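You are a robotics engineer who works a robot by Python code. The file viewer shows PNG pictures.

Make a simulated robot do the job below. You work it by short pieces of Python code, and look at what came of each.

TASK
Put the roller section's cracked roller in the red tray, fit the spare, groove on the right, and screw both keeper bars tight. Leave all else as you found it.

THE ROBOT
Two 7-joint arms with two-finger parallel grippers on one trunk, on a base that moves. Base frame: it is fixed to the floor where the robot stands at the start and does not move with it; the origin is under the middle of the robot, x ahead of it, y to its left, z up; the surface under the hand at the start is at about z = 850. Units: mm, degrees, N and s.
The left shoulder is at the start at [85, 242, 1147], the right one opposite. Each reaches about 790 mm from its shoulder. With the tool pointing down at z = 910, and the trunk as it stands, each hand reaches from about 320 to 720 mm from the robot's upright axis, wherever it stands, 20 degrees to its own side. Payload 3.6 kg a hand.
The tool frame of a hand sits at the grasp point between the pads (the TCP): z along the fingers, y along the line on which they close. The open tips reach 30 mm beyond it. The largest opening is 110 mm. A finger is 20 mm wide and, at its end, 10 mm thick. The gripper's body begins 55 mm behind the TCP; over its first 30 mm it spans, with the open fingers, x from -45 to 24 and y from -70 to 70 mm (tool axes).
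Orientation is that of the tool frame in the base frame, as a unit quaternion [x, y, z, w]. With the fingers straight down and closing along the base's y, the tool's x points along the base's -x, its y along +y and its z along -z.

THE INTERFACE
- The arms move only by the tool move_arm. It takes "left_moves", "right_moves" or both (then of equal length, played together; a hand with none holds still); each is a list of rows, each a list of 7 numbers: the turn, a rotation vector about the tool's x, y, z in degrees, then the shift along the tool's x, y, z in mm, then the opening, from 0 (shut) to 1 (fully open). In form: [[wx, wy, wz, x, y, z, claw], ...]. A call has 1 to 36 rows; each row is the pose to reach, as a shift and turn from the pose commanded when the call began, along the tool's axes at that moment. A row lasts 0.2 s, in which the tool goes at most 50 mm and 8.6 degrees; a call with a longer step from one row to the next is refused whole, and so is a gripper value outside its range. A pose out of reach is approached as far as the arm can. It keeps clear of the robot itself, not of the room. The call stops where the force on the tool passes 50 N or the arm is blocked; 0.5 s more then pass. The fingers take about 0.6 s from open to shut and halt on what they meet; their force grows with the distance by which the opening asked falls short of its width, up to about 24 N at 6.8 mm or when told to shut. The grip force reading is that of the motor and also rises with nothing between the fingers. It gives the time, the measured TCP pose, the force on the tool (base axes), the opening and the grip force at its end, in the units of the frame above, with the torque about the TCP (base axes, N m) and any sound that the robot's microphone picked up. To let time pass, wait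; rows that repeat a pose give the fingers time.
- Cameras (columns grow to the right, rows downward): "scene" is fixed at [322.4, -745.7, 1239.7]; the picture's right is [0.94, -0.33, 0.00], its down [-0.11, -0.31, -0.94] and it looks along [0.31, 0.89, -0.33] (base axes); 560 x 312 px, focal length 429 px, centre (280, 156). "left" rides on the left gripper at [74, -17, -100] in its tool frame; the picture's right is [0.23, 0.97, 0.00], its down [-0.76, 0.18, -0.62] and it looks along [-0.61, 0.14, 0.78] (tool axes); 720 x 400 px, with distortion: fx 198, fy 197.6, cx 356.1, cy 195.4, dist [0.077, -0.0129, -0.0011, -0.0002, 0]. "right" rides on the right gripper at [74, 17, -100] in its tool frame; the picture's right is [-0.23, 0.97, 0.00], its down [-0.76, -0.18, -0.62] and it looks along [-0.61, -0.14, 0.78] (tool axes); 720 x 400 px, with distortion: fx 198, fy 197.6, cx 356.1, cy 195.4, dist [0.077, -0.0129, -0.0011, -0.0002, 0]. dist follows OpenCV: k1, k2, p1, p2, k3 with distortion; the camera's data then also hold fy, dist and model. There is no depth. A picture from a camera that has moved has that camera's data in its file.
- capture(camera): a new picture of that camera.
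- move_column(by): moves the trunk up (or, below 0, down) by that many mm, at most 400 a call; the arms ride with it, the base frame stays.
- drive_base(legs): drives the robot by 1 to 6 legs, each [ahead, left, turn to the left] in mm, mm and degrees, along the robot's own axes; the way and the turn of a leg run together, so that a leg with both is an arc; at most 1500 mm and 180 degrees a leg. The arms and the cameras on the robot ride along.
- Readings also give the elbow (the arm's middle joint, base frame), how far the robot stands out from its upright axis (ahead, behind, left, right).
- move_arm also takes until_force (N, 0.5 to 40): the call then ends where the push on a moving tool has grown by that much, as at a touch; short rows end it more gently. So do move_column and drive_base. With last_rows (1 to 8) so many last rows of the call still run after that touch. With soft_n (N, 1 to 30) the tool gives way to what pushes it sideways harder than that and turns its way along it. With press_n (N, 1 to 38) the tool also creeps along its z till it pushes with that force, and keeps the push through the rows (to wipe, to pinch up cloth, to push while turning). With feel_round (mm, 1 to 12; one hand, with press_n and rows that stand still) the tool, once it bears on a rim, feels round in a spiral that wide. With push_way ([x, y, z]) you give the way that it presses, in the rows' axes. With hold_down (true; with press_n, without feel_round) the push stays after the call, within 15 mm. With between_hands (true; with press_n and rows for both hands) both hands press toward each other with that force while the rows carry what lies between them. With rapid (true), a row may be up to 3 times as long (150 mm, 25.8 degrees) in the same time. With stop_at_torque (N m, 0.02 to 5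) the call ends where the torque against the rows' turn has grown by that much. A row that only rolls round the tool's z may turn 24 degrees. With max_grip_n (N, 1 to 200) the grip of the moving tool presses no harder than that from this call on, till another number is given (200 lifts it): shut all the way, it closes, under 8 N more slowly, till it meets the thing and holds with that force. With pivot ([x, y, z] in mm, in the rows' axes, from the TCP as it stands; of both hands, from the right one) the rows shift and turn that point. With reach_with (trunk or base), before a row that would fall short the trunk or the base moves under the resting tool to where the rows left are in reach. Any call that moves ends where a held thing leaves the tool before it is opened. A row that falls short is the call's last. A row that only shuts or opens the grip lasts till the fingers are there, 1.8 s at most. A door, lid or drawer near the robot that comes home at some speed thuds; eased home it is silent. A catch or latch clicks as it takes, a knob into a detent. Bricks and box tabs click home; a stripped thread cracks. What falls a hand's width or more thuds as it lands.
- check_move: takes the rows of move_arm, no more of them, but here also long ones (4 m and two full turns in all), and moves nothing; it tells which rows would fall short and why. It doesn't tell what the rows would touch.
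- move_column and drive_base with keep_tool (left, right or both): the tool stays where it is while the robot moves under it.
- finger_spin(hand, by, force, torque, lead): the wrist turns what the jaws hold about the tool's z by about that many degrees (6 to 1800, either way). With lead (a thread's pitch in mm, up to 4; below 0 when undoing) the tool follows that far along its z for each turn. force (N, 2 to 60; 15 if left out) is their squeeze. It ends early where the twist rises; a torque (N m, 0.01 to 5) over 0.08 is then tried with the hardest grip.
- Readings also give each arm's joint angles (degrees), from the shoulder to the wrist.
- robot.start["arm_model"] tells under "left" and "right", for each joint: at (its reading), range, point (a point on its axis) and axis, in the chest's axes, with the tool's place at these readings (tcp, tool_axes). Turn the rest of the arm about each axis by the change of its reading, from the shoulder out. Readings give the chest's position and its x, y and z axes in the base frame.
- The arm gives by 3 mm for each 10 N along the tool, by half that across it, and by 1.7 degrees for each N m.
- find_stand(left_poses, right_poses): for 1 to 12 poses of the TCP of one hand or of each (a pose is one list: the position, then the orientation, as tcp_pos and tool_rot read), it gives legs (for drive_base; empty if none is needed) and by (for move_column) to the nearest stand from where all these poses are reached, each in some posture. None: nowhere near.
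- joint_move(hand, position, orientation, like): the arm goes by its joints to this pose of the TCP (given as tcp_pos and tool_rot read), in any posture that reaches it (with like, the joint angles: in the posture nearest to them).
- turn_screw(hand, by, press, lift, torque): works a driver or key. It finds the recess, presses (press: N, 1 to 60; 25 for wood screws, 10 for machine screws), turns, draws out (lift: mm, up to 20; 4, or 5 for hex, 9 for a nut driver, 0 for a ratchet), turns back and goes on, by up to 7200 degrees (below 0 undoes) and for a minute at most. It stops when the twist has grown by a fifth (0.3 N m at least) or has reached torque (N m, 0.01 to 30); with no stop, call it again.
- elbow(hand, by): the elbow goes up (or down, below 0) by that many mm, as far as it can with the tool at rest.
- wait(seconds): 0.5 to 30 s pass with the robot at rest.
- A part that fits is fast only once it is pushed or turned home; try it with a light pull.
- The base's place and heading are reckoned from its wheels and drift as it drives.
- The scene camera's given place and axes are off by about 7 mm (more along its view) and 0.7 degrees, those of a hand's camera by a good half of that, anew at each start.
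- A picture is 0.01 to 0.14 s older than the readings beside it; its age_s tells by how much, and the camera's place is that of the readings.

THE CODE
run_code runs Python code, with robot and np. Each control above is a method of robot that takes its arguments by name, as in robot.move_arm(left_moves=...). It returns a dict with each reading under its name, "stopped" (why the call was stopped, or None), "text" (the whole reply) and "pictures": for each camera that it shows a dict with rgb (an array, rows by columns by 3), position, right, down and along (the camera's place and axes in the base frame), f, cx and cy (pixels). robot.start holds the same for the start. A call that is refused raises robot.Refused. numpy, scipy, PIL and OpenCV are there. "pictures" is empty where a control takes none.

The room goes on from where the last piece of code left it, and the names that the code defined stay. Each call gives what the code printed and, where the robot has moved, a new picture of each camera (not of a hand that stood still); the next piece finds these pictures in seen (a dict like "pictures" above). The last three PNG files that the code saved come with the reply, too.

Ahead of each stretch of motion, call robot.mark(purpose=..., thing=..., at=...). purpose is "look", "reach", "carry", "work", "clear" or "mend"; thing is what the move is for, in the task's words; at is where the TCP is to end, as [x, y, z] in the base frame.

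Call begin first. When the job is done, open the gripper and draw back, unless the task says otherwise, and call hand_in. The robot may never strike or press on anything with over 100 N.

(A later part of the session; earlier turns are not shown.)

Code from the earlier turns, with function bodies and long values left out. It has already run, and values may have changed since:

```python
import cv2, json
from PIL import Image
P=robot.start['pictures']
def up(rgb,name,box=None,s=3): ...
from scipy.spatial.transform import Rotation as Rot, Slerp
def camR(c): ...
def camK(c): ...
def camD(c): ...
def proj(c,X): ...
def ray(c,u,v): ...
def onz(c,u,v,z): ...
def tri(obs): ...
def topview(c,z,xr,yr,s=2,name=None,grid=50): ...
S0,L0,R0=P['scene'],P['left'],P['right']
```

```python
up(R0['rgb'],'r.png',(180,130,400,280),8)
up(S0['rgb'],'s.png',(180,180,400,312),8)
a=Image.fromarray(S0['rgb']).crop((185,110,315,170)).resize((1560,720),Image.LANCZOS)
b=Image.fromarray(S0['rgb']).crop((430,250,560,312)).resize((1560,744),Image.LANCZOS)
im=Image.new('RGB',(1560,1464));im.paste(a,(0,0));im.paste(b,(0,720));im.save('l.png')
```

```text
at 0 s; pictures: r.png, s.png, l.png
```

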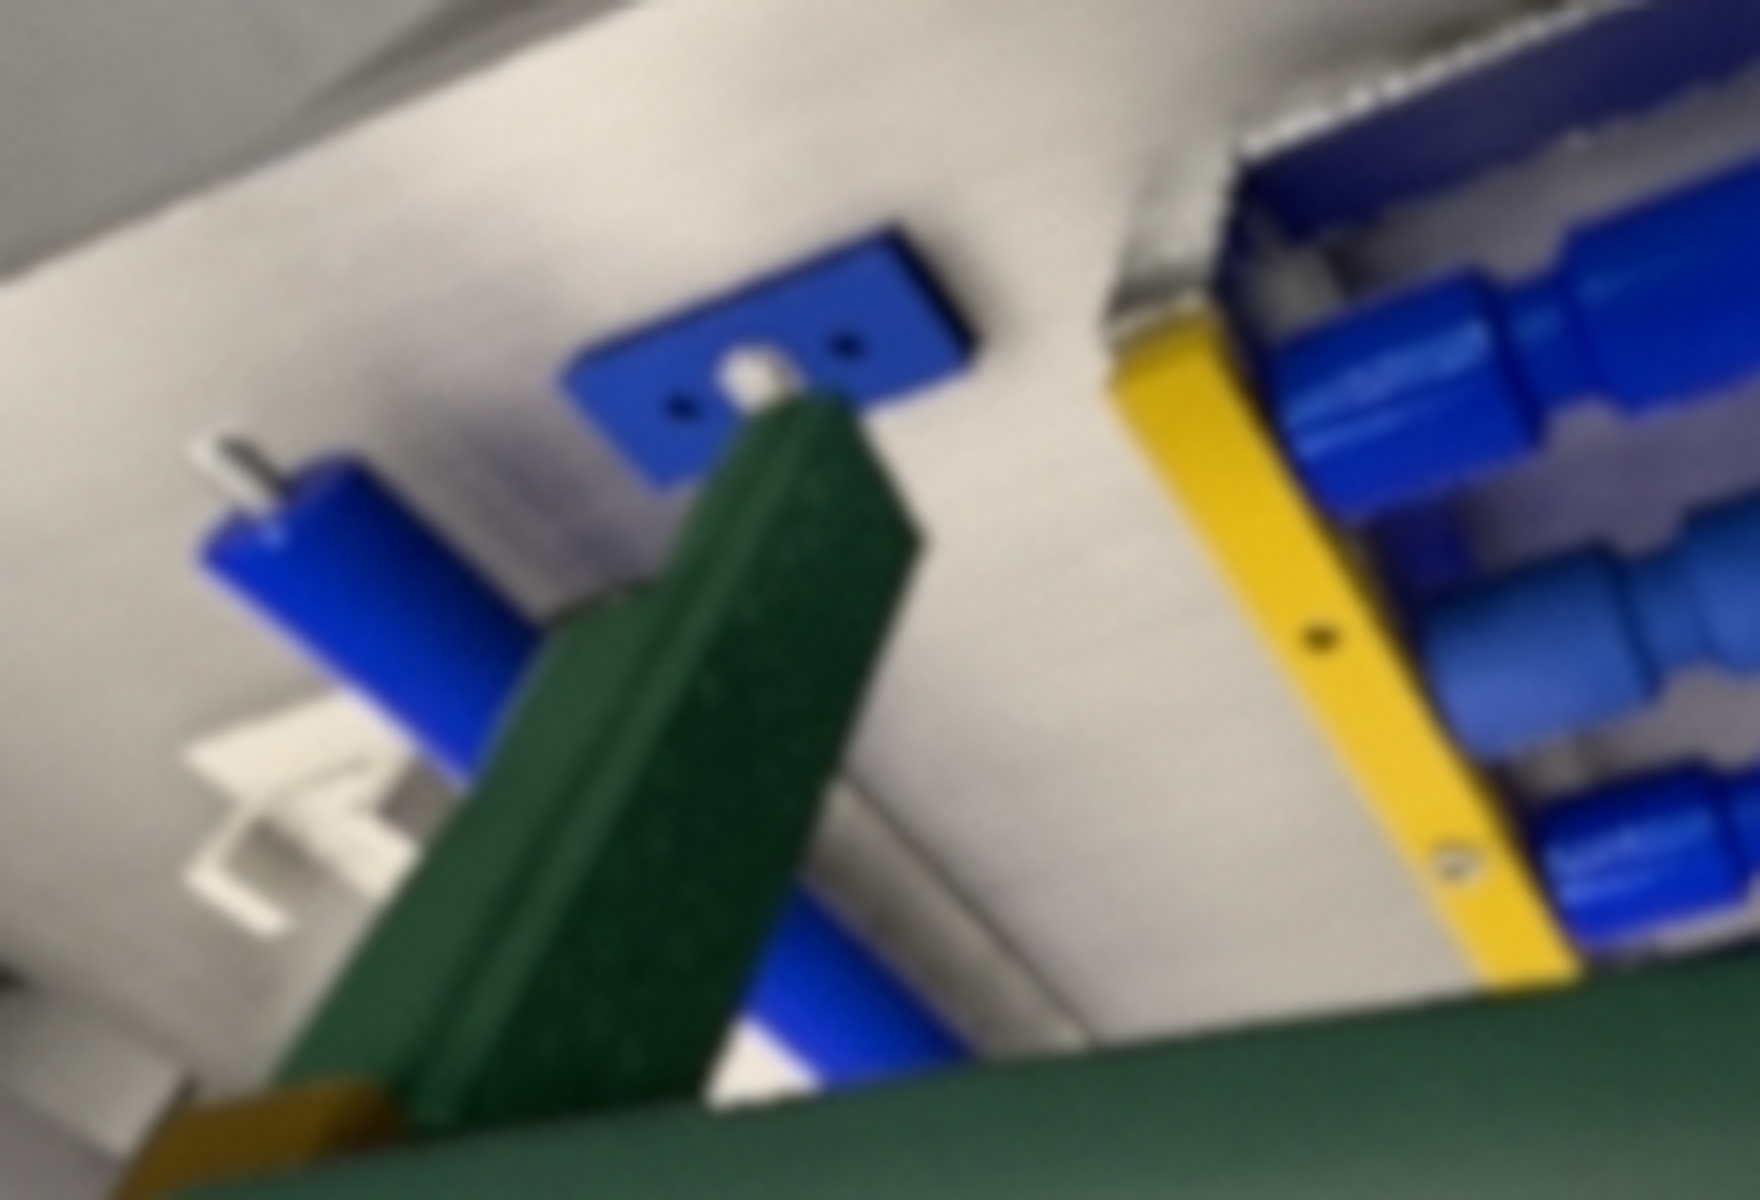

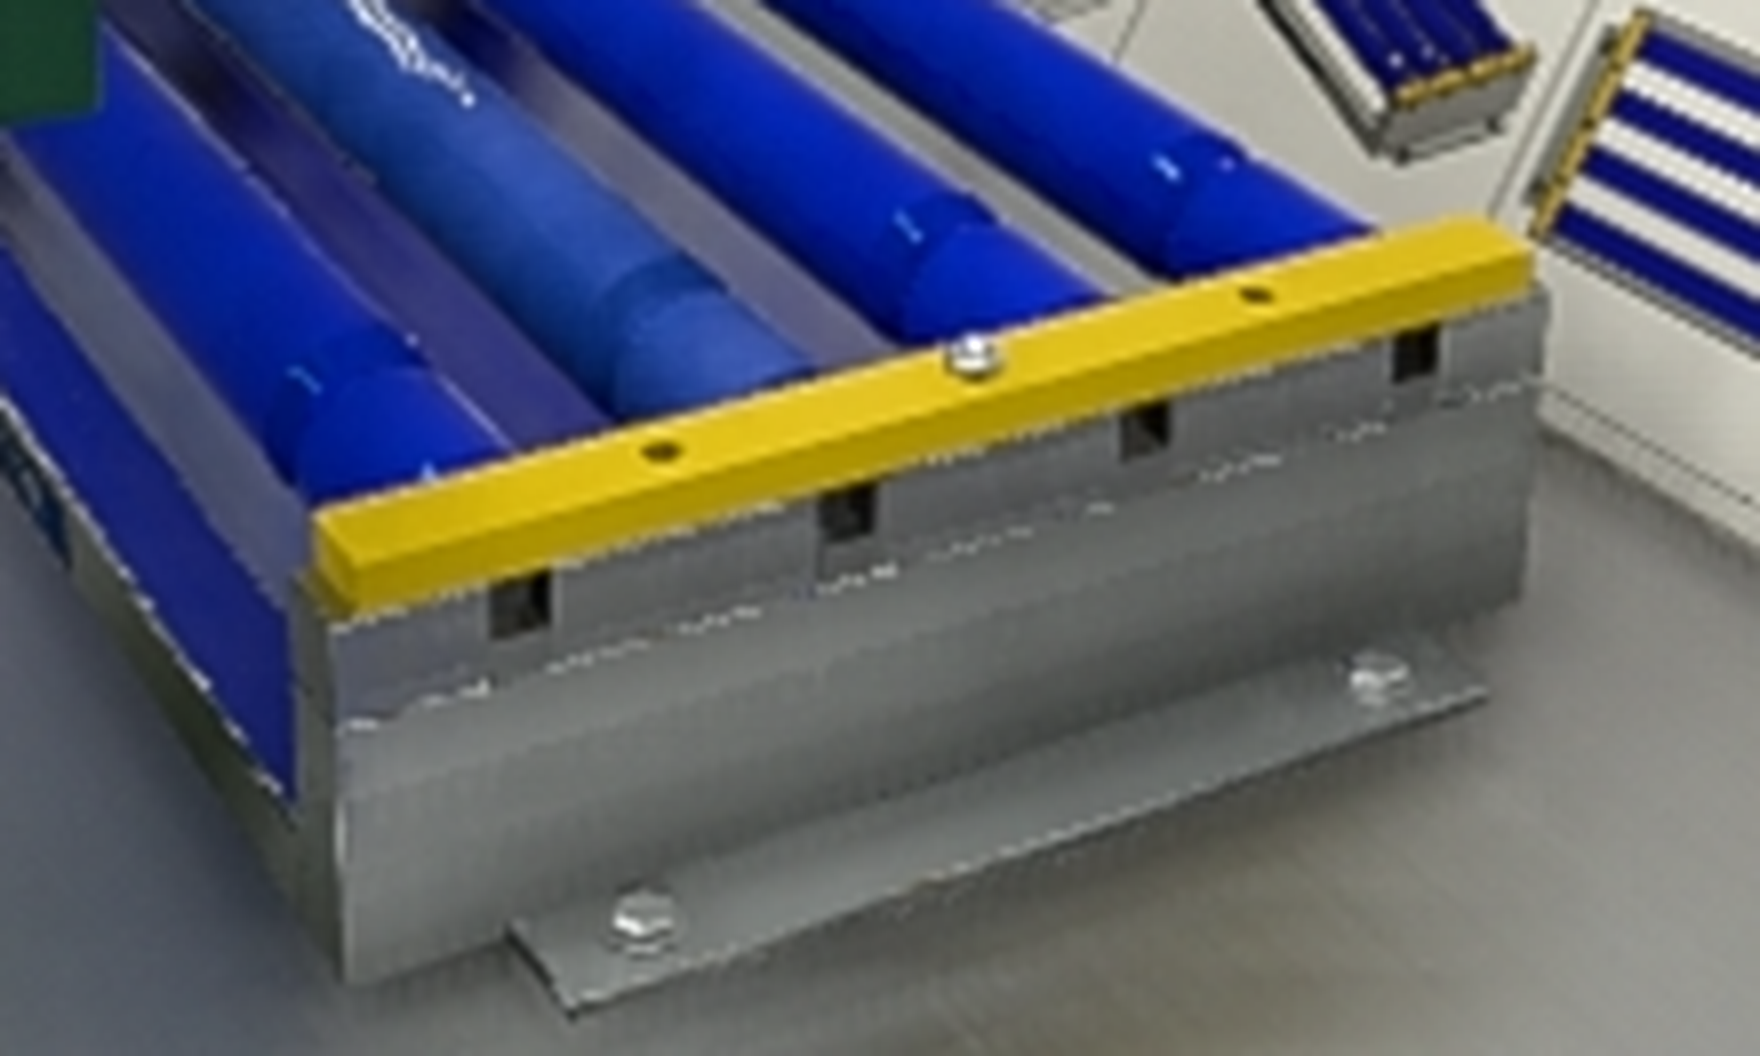

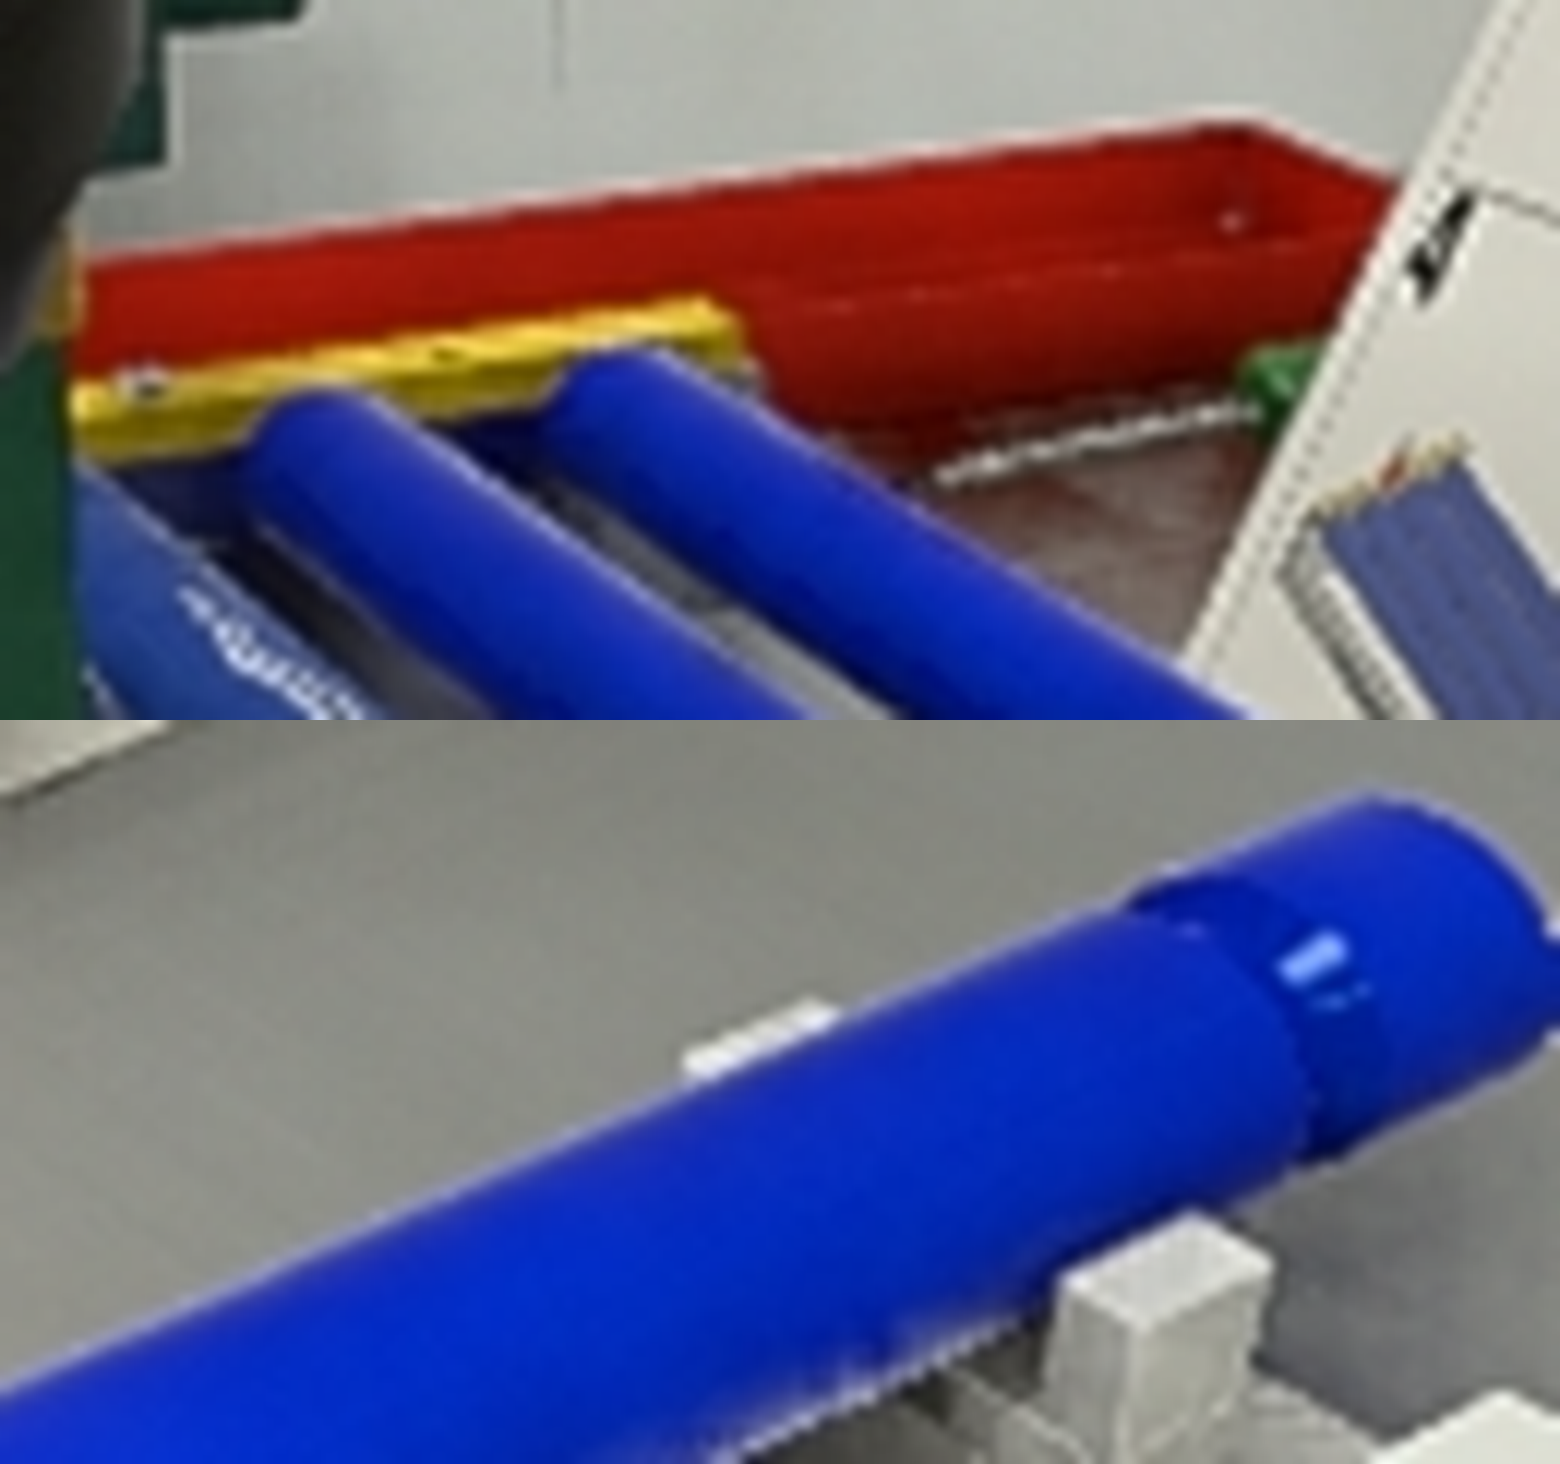

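```python
TH=np.radians(10.5)
U=np.array([np.cos(TH),np.sin(TH),0]);V=np.array([-np.sin(TH),np.cos(TH),0]);Z=np.array([0,0,1.])
def uv(p): p=np.array(p);return np.array([p@U,p@V,p[2]])
def W(u,v,z): return u*U+v*V+z*Z
print('handle front',tri([(S0,185+1250/12-.5,110+408/12-.5),(R0,1743/2.5-.3,583/2.5-.3)]))
print('tip',tri([(S0,185+900/12-.5,110+488/12-.5),(L0,1069/2.5-.3,583/2.5-.3)]), onz(L0,1069/2.5-.3,583/2.5-.3,865))
print('butt',onz(R0,1688/2.5,660/2.5,868))
for z in (885,895,905):
    print(z,'tray', uv(onz(L0,1410/2.5,145/2.5,850)),uv(onz(L0,1445/2.5,150/2.5,z)),uv(onz(L0,1700/2.5,162/2.5,z)),uv(onz(S0,185+1250/12,110+118/12,z)))
print('card', [uv(onz(S0,a/3,b/3,850)) for a,b in [(1262,782),(1468,690)]])
print('spare', uv(onz(R0,180+280/8,130+500/8,890)),uv(onz(R0,180+210/8,130+440/8,890)),uv(onz(S0,430+1470/12,250+200/12,890)), uv(onz(L0,205/2.5,645/2.5,890)))
def Rdown(yaw=0,pitch=0):
    # yaw: about base z ; pitch>0 fingers lean forward
    return Rot.from_euler('z',yaw,degrees=True)*Rot.from_euler('y',180-pitch,degrees=True)
def pose(p,R): return list(map(float,p))+list(map(float,R.as_quat()))
for pitch in (0,15,30):
    print(pitch,robot.find_stand(left_poses=[pose([785,398,885],Rdown(10.5,pitch))])['text'])
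```

```text
handle front (array([750.03, 393.38, 863.9 ]), [array([ 0.6, -2. ]), array([-3.7, -2.9])])
tip (array([648.77, 366.89, 854.81]), [array([-0.4,  0.5]), array([-0. ,  0.7])]) [636.13 357.86 865.  ]
butt [865.02 425.48 868.  ]
885 tray [377.08 318.43 850.  ] [376.45 305.4  885.  ] [379.11 415.23 885.  ] [899.91 402.13 885.  ]
895 tray [377.08 318.43 850.  ] [375.73 296.57 895.  ] [378.3 402.4 895. ] [879.64 368.47 895.  ]
905 tray [377.08 318.43 850.  ] [375.02 287.73 905.  ] [377.49 389.57 905.  ] [859.38 334.8  905.  ]
card [array([ 680.1 , -381.57,  850.  ]), array([ 868.61, -372.09,  850.  ])]
spare [ 358.32 -493.19  890.  ] [ 342.42 -493.16  890.  ] [ 780.53 -528.19  890.  ] [ 765.43 -488.06  890.  ]
0 legs: [[0.0, 150.0, 0.0], [0.0, 0.0, -30.0]]
by: -200.0
15 legs: [[0.0, 150.0, 0.0], [0.0, 0.0, -30.0]]
by: -200.0
30 legs: [[0.0, 75.0, 0.0], [0.0, 0.0, -15.0]]
by: -200.0
at 0 s; pictures: scene
```

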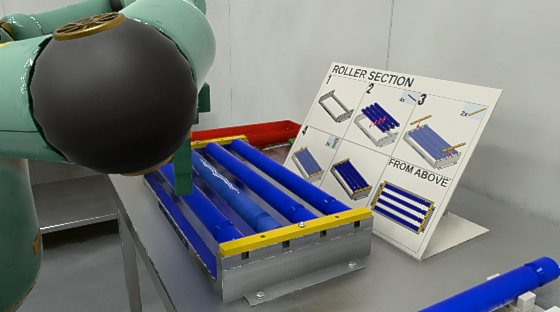

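```python
AM=robot.start['arm_model']
ST=dict(robot.start)
def upd(r):
    for k,v in r.items():
        if k!='pictures': ST[k]=v
    return r
def cur(h): return np.array(ST[h+'_tcp_pos'],float),Rot.from_quat(ST[h+'_tool_rot'])
def chest(): return np.array(ST['chest position'],float),np.array(ST['chest axes'],float).T
def fk(h,q,ch=None,pts=False):
    m=AM[h];R=np.eye(3);t=np.zeros(3);P=[]
    cp,cR=ch or chest()
    for i in range(7):
        a=np.array(m['axis'][i]);a=a/np.linalg.norm(a);p=np.array(m['point'][i])
        P.append(cp+cR@(R@p+t))
        Ri=Rot.from_rotvec(a*np.radians(q[i]-m['at'][i])).as_matrix()
        t=t+R@(p-Ri@p);R=R@Ri
    p=cp+cR@(R@np.array(m['tcp'])+t);Rt=cR@R@np.array(m['tool_axes']).T
    if pts: return p,Rot.from_matrix(Rt),np.array(P)
    return p,Rot.from_matrix(Rt)
from scipy.optimize import least_squares
def ik(h,p,R,q0,ch=None,w=0.01,margin=2):
    rg=np.array(AM[h]['range']);q0=np.clip(q0,rg[:,0]+margin+.1,rg[:,1]-margin-.1)
    def f(q):
        a,b=fk(h,q,ch);return np.r_[a-p,np.degrees((b*R.inv()).as_rotvec())*3,w*(q-q0)]
    s=least_squares(f,q0,bounds=(rg[:,0]+margin,rg[:,1]-margin),max_nfev=60)
    return s.x,np.linalg.norm(s.fun[:6])
for h in ('left','right'):
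    p,R,PP=fk(h,ST[h+'_joint angles'],pts=True);print(p,R.as_quat(),'\n',PP)
def row(p0,R0_,p,R,g):
    return [float(x) for x in np.r_[np.degrees((R0_.inv()*R).as_rotvec()),R0_.inv().apply(np.array(p)-p0),g]]
p0,Q0=cur('left')
for pitch in (0,20,35):
    print(robot.check_move(left_moves=[row(p0,Q0,[765,398,885],Rdown(10.5,pitch),.5)])['text'])
print(robot.find_stand(left_poses=[pose([765,398,885],Rdown(10.5,0))])['text'])
print(robot.find_stand(left_poses=[pose([765,398,885],Rdown(10.5,20))])['text'])
print(robot.find_stand(left_poses=[pose([765,398,885],Rdown(10.5,35))])['text'])
```

```text
[ 413.12  144.01 1058.97] [-0.  1.  0.  0.] 
 [[  85.31  173.6  1147.28]
 [  85.31  241.6  1147.28]
 [ 152.93  301.88 1170.82]
 [ 328.79  420.31 1230.92]
 [ 374.19  335.79 1242.82]
 [ 412.9   143.97 1248.97]
 [ 413.03  144.01 1194.03]]
[ 373.61 -173.92 1046.39] [ 0.  1.  0. -0.] 
 [[  85.31 -173.8  1147.28]
 [  85.31 -241.8  1147.28]
 [ 148.28 -310.71 1154.49]
 [ 315.37 -452.14 1179.68]
 [ 353.14 -366.18 1202.63]
 [ 373.94 -174.41 1236.32]
 [ 373.81 -174.28 1181.32]]
left hand would fall short: row 1 (row 1: the arm is stretched; short by 111.0 mm and 2.0 degrees; no clear posture reaches the last pose from here; it does with the base 100.0 mm ahead and 0.0 to the left and the trunk moved by -150.0; with reach_with the robot looks for a place from which the rows are in reach)
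left hand would fall short: row 1 (row 1: the arm is stretched; short by 45.0 mm and 2.0 degrees; the last pose is in reach with the trunk moved by -100.0 mm; with reach_with the robot looks for a place from which the rows are in reach)
every row is in reach
legs: [[0.0, 150.0, 0.0], [0.0, 0.0, -30.0]]
by: -200.0
legs: [[0.0, 150.0, 0.0], [0.0, 0.0, -30.0]]
by: -100.0
legs: [[0.0, 0.0, -15.0]]
by: -200.0
at 0 s; pictures: scene
```

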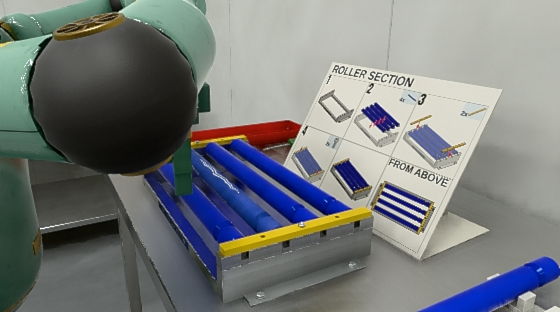

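```python
from scipy.ndimage import gaussian_filter1d
LOG=[]
def dense(h,wps,round_=25,start=None):
    p0,Q0=start or cur(h);g0=GR[h]
    pts=[(p0,Q0,g0)]
    for w in wps:
        g=w[2] if len(w)>2 and w[2] is not None else pts[-1][2]
        pts.append((np.array(w[0],float),w[1] if w[1] is not None else pts[-1][1],g))
    D=[]
    for (a,A,ga),(b,B,gb) in zip(pts[:-1],pts[1:]):
        rv=(A.inv()*B).as_rotvec();L=max(np.linalg.norm(b-a),np.degrees(np.linalg.norm(rv))*5.5,2)
        for t in np.arange(int(np.ceil(L)))/np.ceil(L):
            D.append(np.r_[a+(b-a)*t,(A*Rot.from_rotvec(rv*t)).as_quat(),ga+(gb-ga)*t])
    D.append(np.r_[pts[-1][0],pts[-1][1].as_quat(),pts[-1][2]]);D=np.array(D)
    for i in range(1,len(D)):
        if D[i,3:7]@D[i-1,3:7]<0: D[i,3:7]*=-1
    if round_ and len(wps)>1:
        n=min(len(D)-1,int(4*round_))
        E=np.vstack([2*D[0]-D[n:0:-1],D,2*D[-1]-D[-2:-n-2:-1]])
        F=gaussian_filter1d(E,min(round_,n/4),axis=0,truncate=3.9)[n:-n];F[0]=D[0];F[-1]=D[-1];D=F
    return D
def prof(n):
    v=np.minimum(1,np.minimum((np.arange(n)+.7)/2.5,(n-np.arange(n)-.4)/3));return np.cumsum(v)/v.sum()
def nrows(D,step):
    n=1
    while np.diff(np.r_[0,prof(n)]).max()*(len(D)-1)>step: n+=1
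    return n
def sample(D,n):
    s=prof(n)*(len(D)-1);E=np.stack([np.interp(s,np.arange(len(D)),D[:,k]) for k in range(8)],1)
    return [(e[:3],Rot.from_quat(e[3:7]),float(np.clip(e[7],0,1))) for e in E]
GR={'left':1.,'right':1.}
def brief(r,hs=('left','right')):
    print('t',r['time'],'stopped:',r['stopped'])
    for h in hs:
        print(' ',h,'p',np.array(r[h+'_tcp_pos']),'uv',uv(r[h+'_tcp_pos']),'F',r[h+'_wrist_force'],'T',r[h+'_torque'],'w',r[h+'_grip_width'],'gf',r[h+'_grasp_force'],'\n    q',r[h+'_joint angles'],'el',r[h+'_elbow'])
    known=set(robot.start.keys())
    for k in r:
        if k not in known: print('  *',k,r[k])
    for l in r['text'].split('\n'):
        if l.split(':')[0] not in r: print('  >',l)
def go(left=None,right=None,step=40,round_=25,check=False,hold=0,quiet=False,**kw):
    Ds={h:dense(h,w,round_) for h,w in (('left',left),('right',right)) if w}
    n=max(nrows(D,step) for D in Ds.values());args={}
    for h,D in Ds.items():
        p0,Q0=cur(h);rows=[row(p0,Q0,*e) for e in sample(D,n)];args[h+'_moves']=rows+[rows[-1]]*hold
    if check:
        t=robot.check_move(**args)['text'];print(n,'rows:',t);return t
    r=upd(robot.move_arm(**args,**kw))
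    for h,D in Ds.items(): GR[h]=float(D[-1,7])
    if not quiet: brief(r,tuple(Ds))
    return r
PICS={}
def snap(cam,name):
    r=robot.capture(camera=cam);c=dict(r['pictures'][cam])
    if cam!='scene': c['tcp']=cur(cam)
    c['cam']=cam;c['st']=dict(ST);PICS[name]=c;return c
for n,c,h in (('L0',L0,'left'),('R0',R0,'right')):
    c['tcp']=cur(h);c['cam']=h;c['st']=dict(ST);PICS[n]=c
wp=[([590,320,1030],Rdown(10,15),0.75)]
if 'every row' in go(left=wp,check=True):
    robot.mark(purpose='reach',thing='screwdriver',at=[765,398,885])
    r=go(left=wp)
    L1=snap('left','L1');up(L1['rgb'],'l.png',None,2.5)
```

```text
9 rows: every row is in reach
t 2.9 stopped: None
  left p [ 589.9  319.2 1027.3] uv [ 638.19  206.35 1027.3 ] F [0.1, 1.0, 0.7] T [-0.01, 0.0, -0.01] w 82.9 gf 0.1 
    q [105.8, 51.4, -86.1, 90.0, 116.3, -106.9, 82.2] el [300.3, 467.1, 1170.0]
  * left joints allow a turn about the tool's z of [280.0, -90.0]
at 3 s; pictures: scene, left, l.png
```

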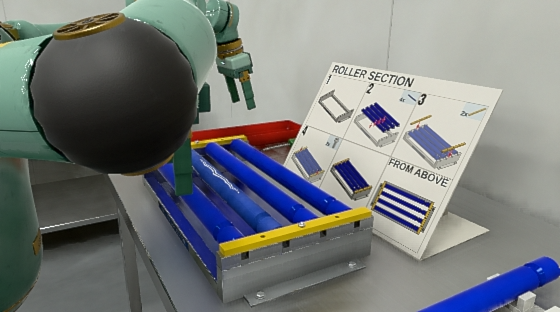

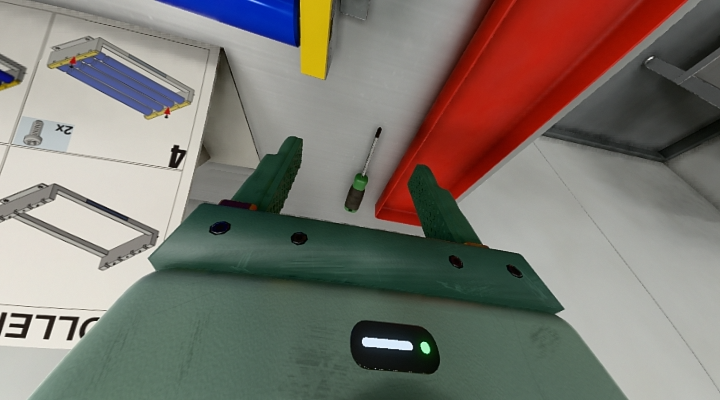

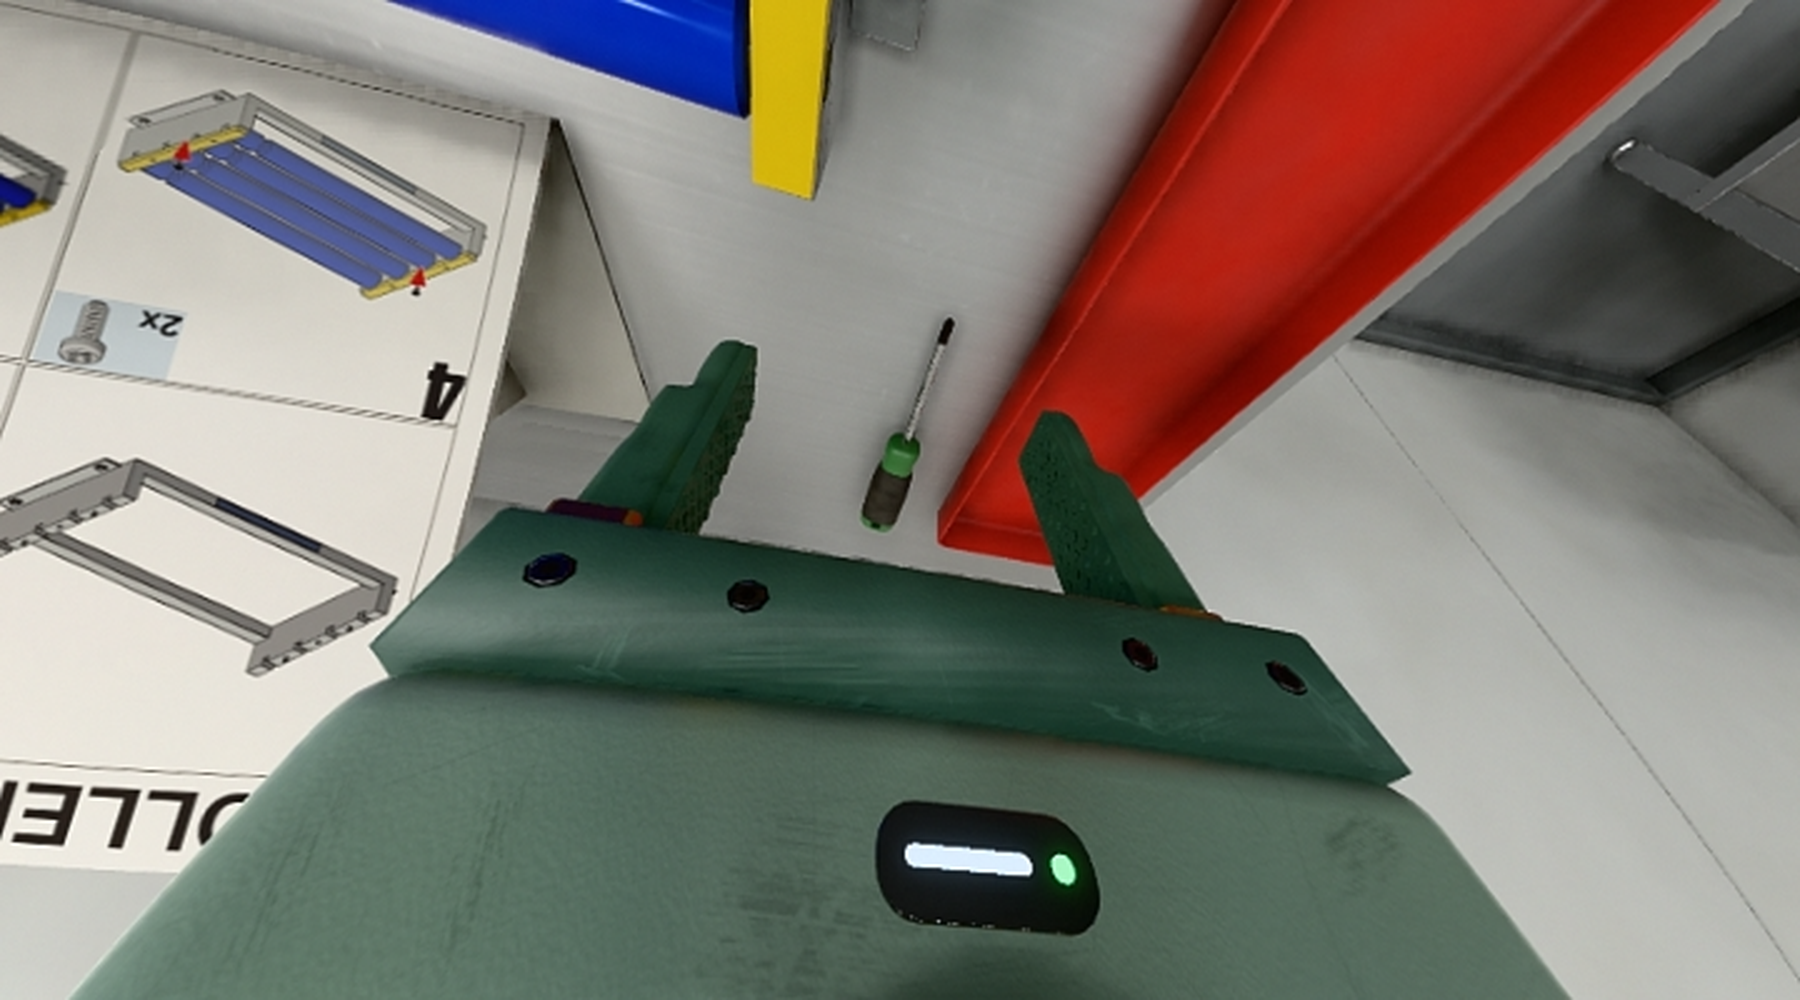

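```python
def zoom(c,box,s,name):
    im=np.array(Image.fromarray(c['rgb']).crop(box).resize((int((box[2]-box[0])*s),int((box[3]-box[1])*s)),Image.BICUBIC))
    st=10 if s>=6 else 20 if s>=3.5 else 50
    if s>=16: st=5
    for u_ in range(int(np.ceil(box[0]/st))*st,box[2],st):
        x=int((u_-box[0]+.5)*s);cv2.line(im,(x,0),(x,8),(255,0,255),1);cv2.putText(im,str(u_),(x-12,22),0,.45,(255,0,255),1)
        for v_ in range(int(np.ceil(box[1]/st))*st,box[3],st):
            cv2.circle(im,(x,int((v_-box[1]+.5)*s)),1,(255,0,255),-1)
    for v_ in range(int(np.ceil(box[1]/st))*st,box[3],st):
        y=int((v_-box[1]+.5)*s);cv2.line(im,(0,y),(8,y),(255,0,255),1);cv2.putText(im,str(v_),(10,y+4),0,.45,(255,0,255),1)
    if name: Image.fromarray(im).save(name)
    return im
zoom(L1,(320,115,420,230),10,'a.png')
topview(L1,862,(600,900),(280,520),4,'b.png',grid=20)
zoom(L1,(10,110,80,160),14,'c.png')
print(tri([(L1,950/2.5-.3,318/2.5-.3),(L0,1069/2.5-.3,583/2.5-.3)]))
print(ST['chest position'],ST['chest axes'],ST['left_tool_rot'],(cur('left')[1]*Rdown(10,15).inv()).as_rotvec(degrees=True))
```

```text
(array([645.93, 366.42, 854.56]), [array([-0.5,  0.2]), array([ 0.3, -0.2])])
[66.3, 0.0, 1150.6] [[0.9833, 0.0, -0.1822], [0.0, 1.0, 0.0], [0.1822, 0.0001, 0.9833]] [-0.086, 0.988, 0.01, 0.129] [-0.16  0.11 -0.07]
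at 3 s; pictures: a.png, b.png, c.png
```

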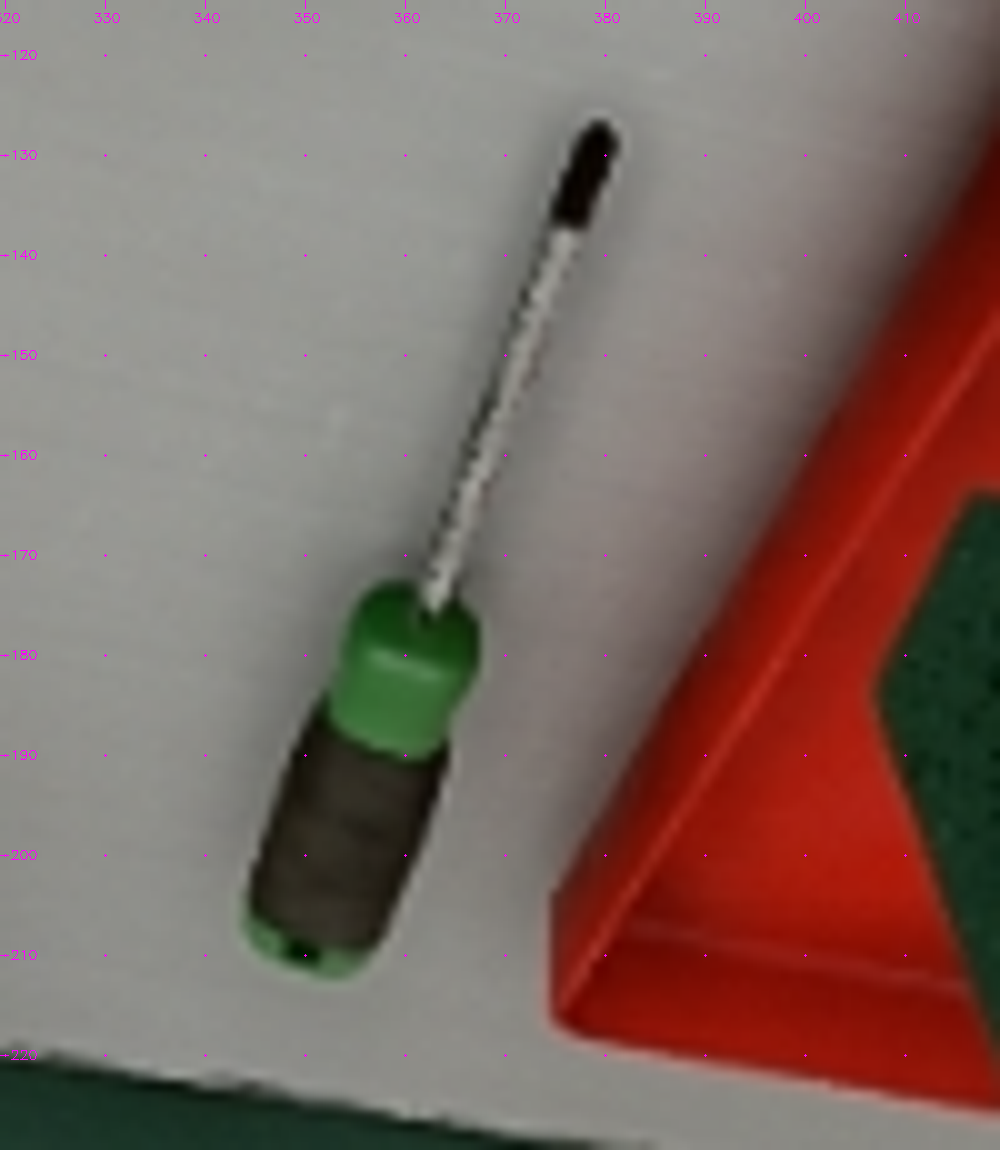

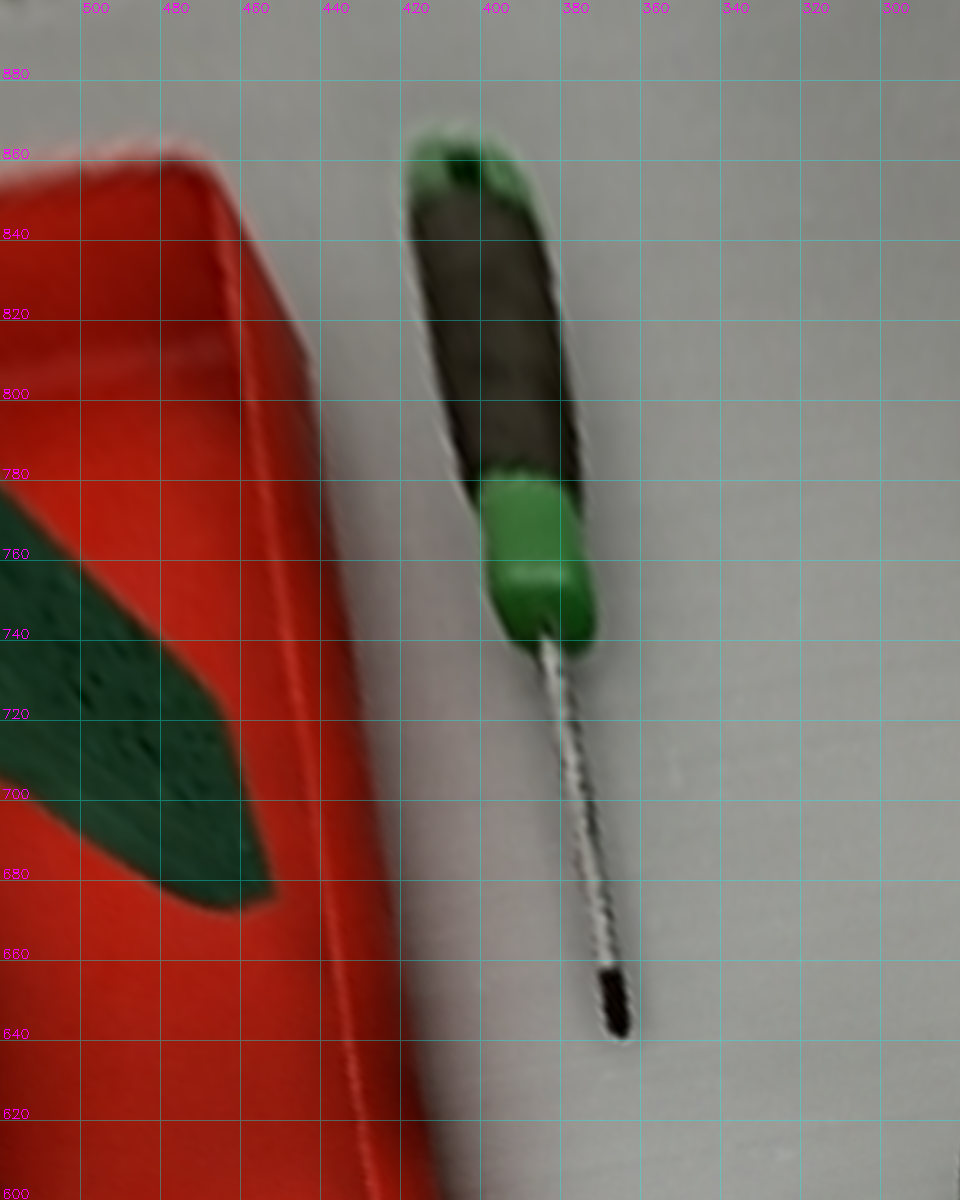

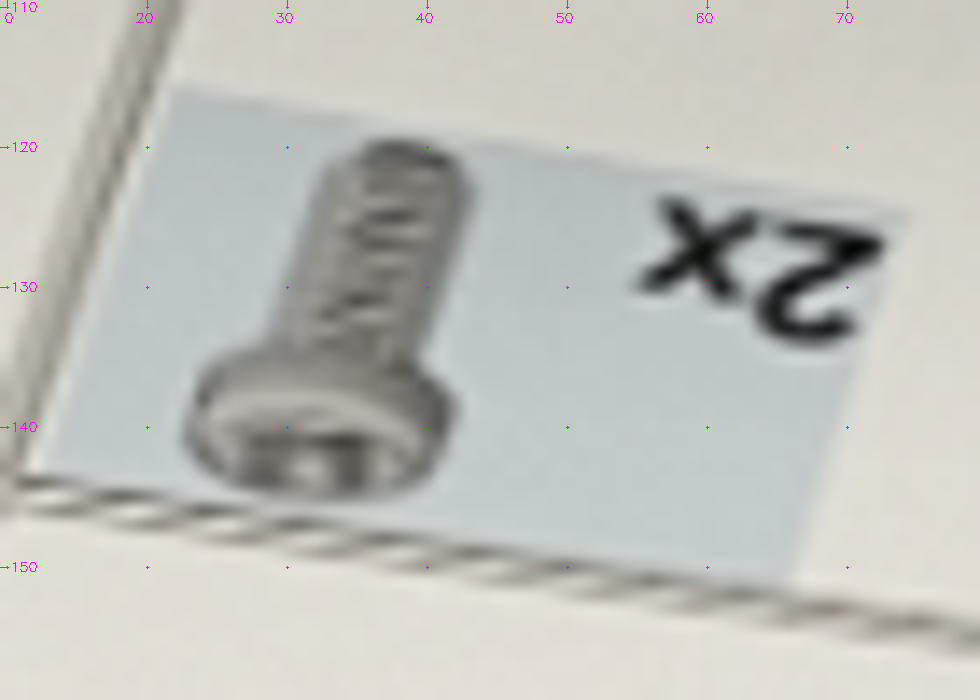

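```python
Rg=Rdown(10.2,30);zt=Rg.apply([0,0,1])
G=np.array([754.8,385.4,863]);T=G-23*zt
print(T)
go(left=[(T,Rg,.44)],check=True)
wp=[(T-55*zt,Rg,.45)]
if 'every row' in go(left=wp,check=True):
    robot.mark(purpose='reach',thing='screwdriver',at=list(T))
    r=go(left=wp);print(wp[0][0])
    L2=snap('left','L2');zoom(L2,(300,30,460,240),6,'a.png')
```

```text
[743.48 383.36 882.92]
8 rows: every row is in reach
7 rows: every row is in reach
t 4.8 stopped: None
  left p [715.6 379.2 934.4] uv [772.72 242.44 934.4 ] F [-0.3, 0.3, 0.3] T [-0.02, 0.02, 0.0] w 51.1 gf 0.1 
    q [90.5, 40.5, -80.0, 58.9, 86.6, -73.8, 52.4] el [338.2, 423.3, 1109.0]
  * left joints allow a turn about the tool's z of [220.0, -120.0]
[716.42 378.49 930.55]
at 5 s; pictures: scene, left, a.png
```

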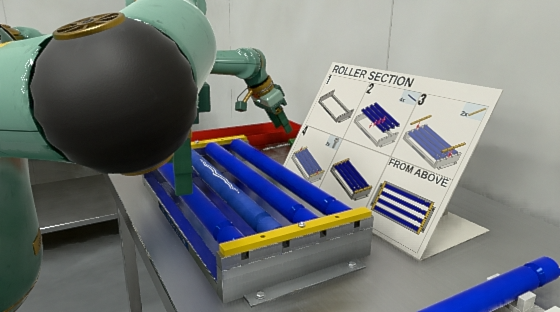

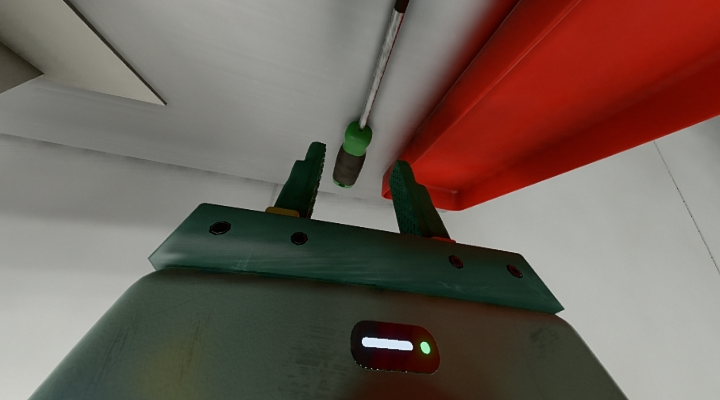

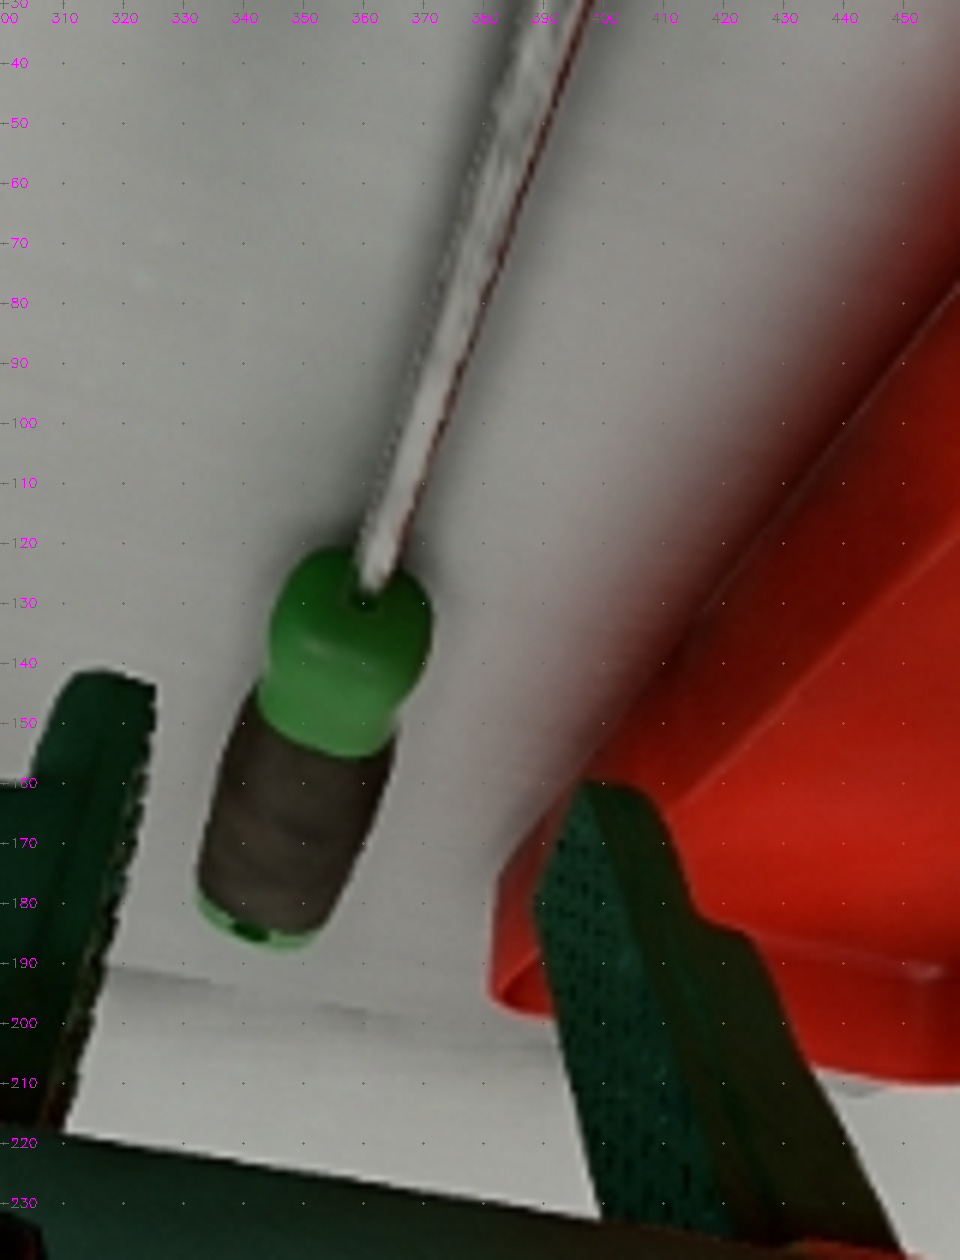

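```python
print('junction',tri([(L1,362.2,176.3),(L2,360.6,128.8)]))
print('hang hole',tri([(L1,349.6,209.8),(L2,341.2,184.8)]))
a=zoom(L2,(380,0,420,30),16,None);b=zoom(L2,(145,90,185,120),16,None);c=zoom(L1,(240,150,280,180),16,None);d=zoom(L1,(190,145,230,175),16,None)
e=zoom(L2,(25,60,65,90),16,None);f=zoom(L1,(360,120,400,150),16,None)
Image.fromarray(np.vstack([np.hstack([a,f]),np.hstack([b,c]),np.hstack([e,d])])).save('a.png')
for c_,w in ((L0,110.1),(L1,82.9),(L2,51.1)):
    p,R=c_['tcp'];print(w,proj(c_,p+R.apply([[10,-w/2,30],[-10,-w/2,30],[10,w/2,30],[-10,w/2,30]])).round(1).tolist())
    print(R.inv().apply(c_['position']-p),(camR(c_)@R.as_matrix()).round(4).tolist())
ims=[]
for c_,b1,b2 in ((L0,(255,120,295,170),(415,155,455,205)),(L1,(275,125,315,175),(400,155,440,205)),(L2,(297,130,337,180),(380,150,420,200))):
    c2=dict(c_);c2['rgb']=(255*(c_['rgb']/255.)**.6).astype(np.uint8)
    ims.append(np.vstack([zoom(c2,b1,12,None),zoom(c2,b2,12,None)]))
Image.fromarray(np.hstack(ims)).save('b.png')
```

```text
junction (array([758.72, 390.65, 847.3 ]), [array([0.3, 0.5]), array([-0.7, -1.1])])
hang hole (array([837.4 , 398.3 , 876.27]), [array([0.6, 0.4]), array([-1.1, -0.7])])
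110.1 [[280.2, 137.0], [280.6, 162.6], [430.5, 168.9], [419.1, 189.6]]
[  73.93  -17.35 -100.7 ] [[0.2255, 0.9743, 0.0001], [-0.7618, 0.1763, -0.6234], [-0.6074, 0.1405, 0.7819]]
82.9 [[301.2, 142.1], [299.8, 166.8], [413.5, 166.1], [403.4, 187.1]]
[  73.99  -17.56 -100.71] [[0.2271, 0.9739, 0.0005], [-0.7626, 0.1782, -0.6218], [-0.6057, 0.1407, 0.7832]]
51.1 [[322.7, 147.0], [319.5, 170.9], [392.0, 161.8], [383.5, 183.5]]
[  74.05  -16.58 -100.04] [[0.2278, 0.9737, 0.0001], [-0.7614, 0.1781, -0.6233], [-0.6069, 0.1418, 0.782]]
at 5 s; pictures: a.png, b.png
```

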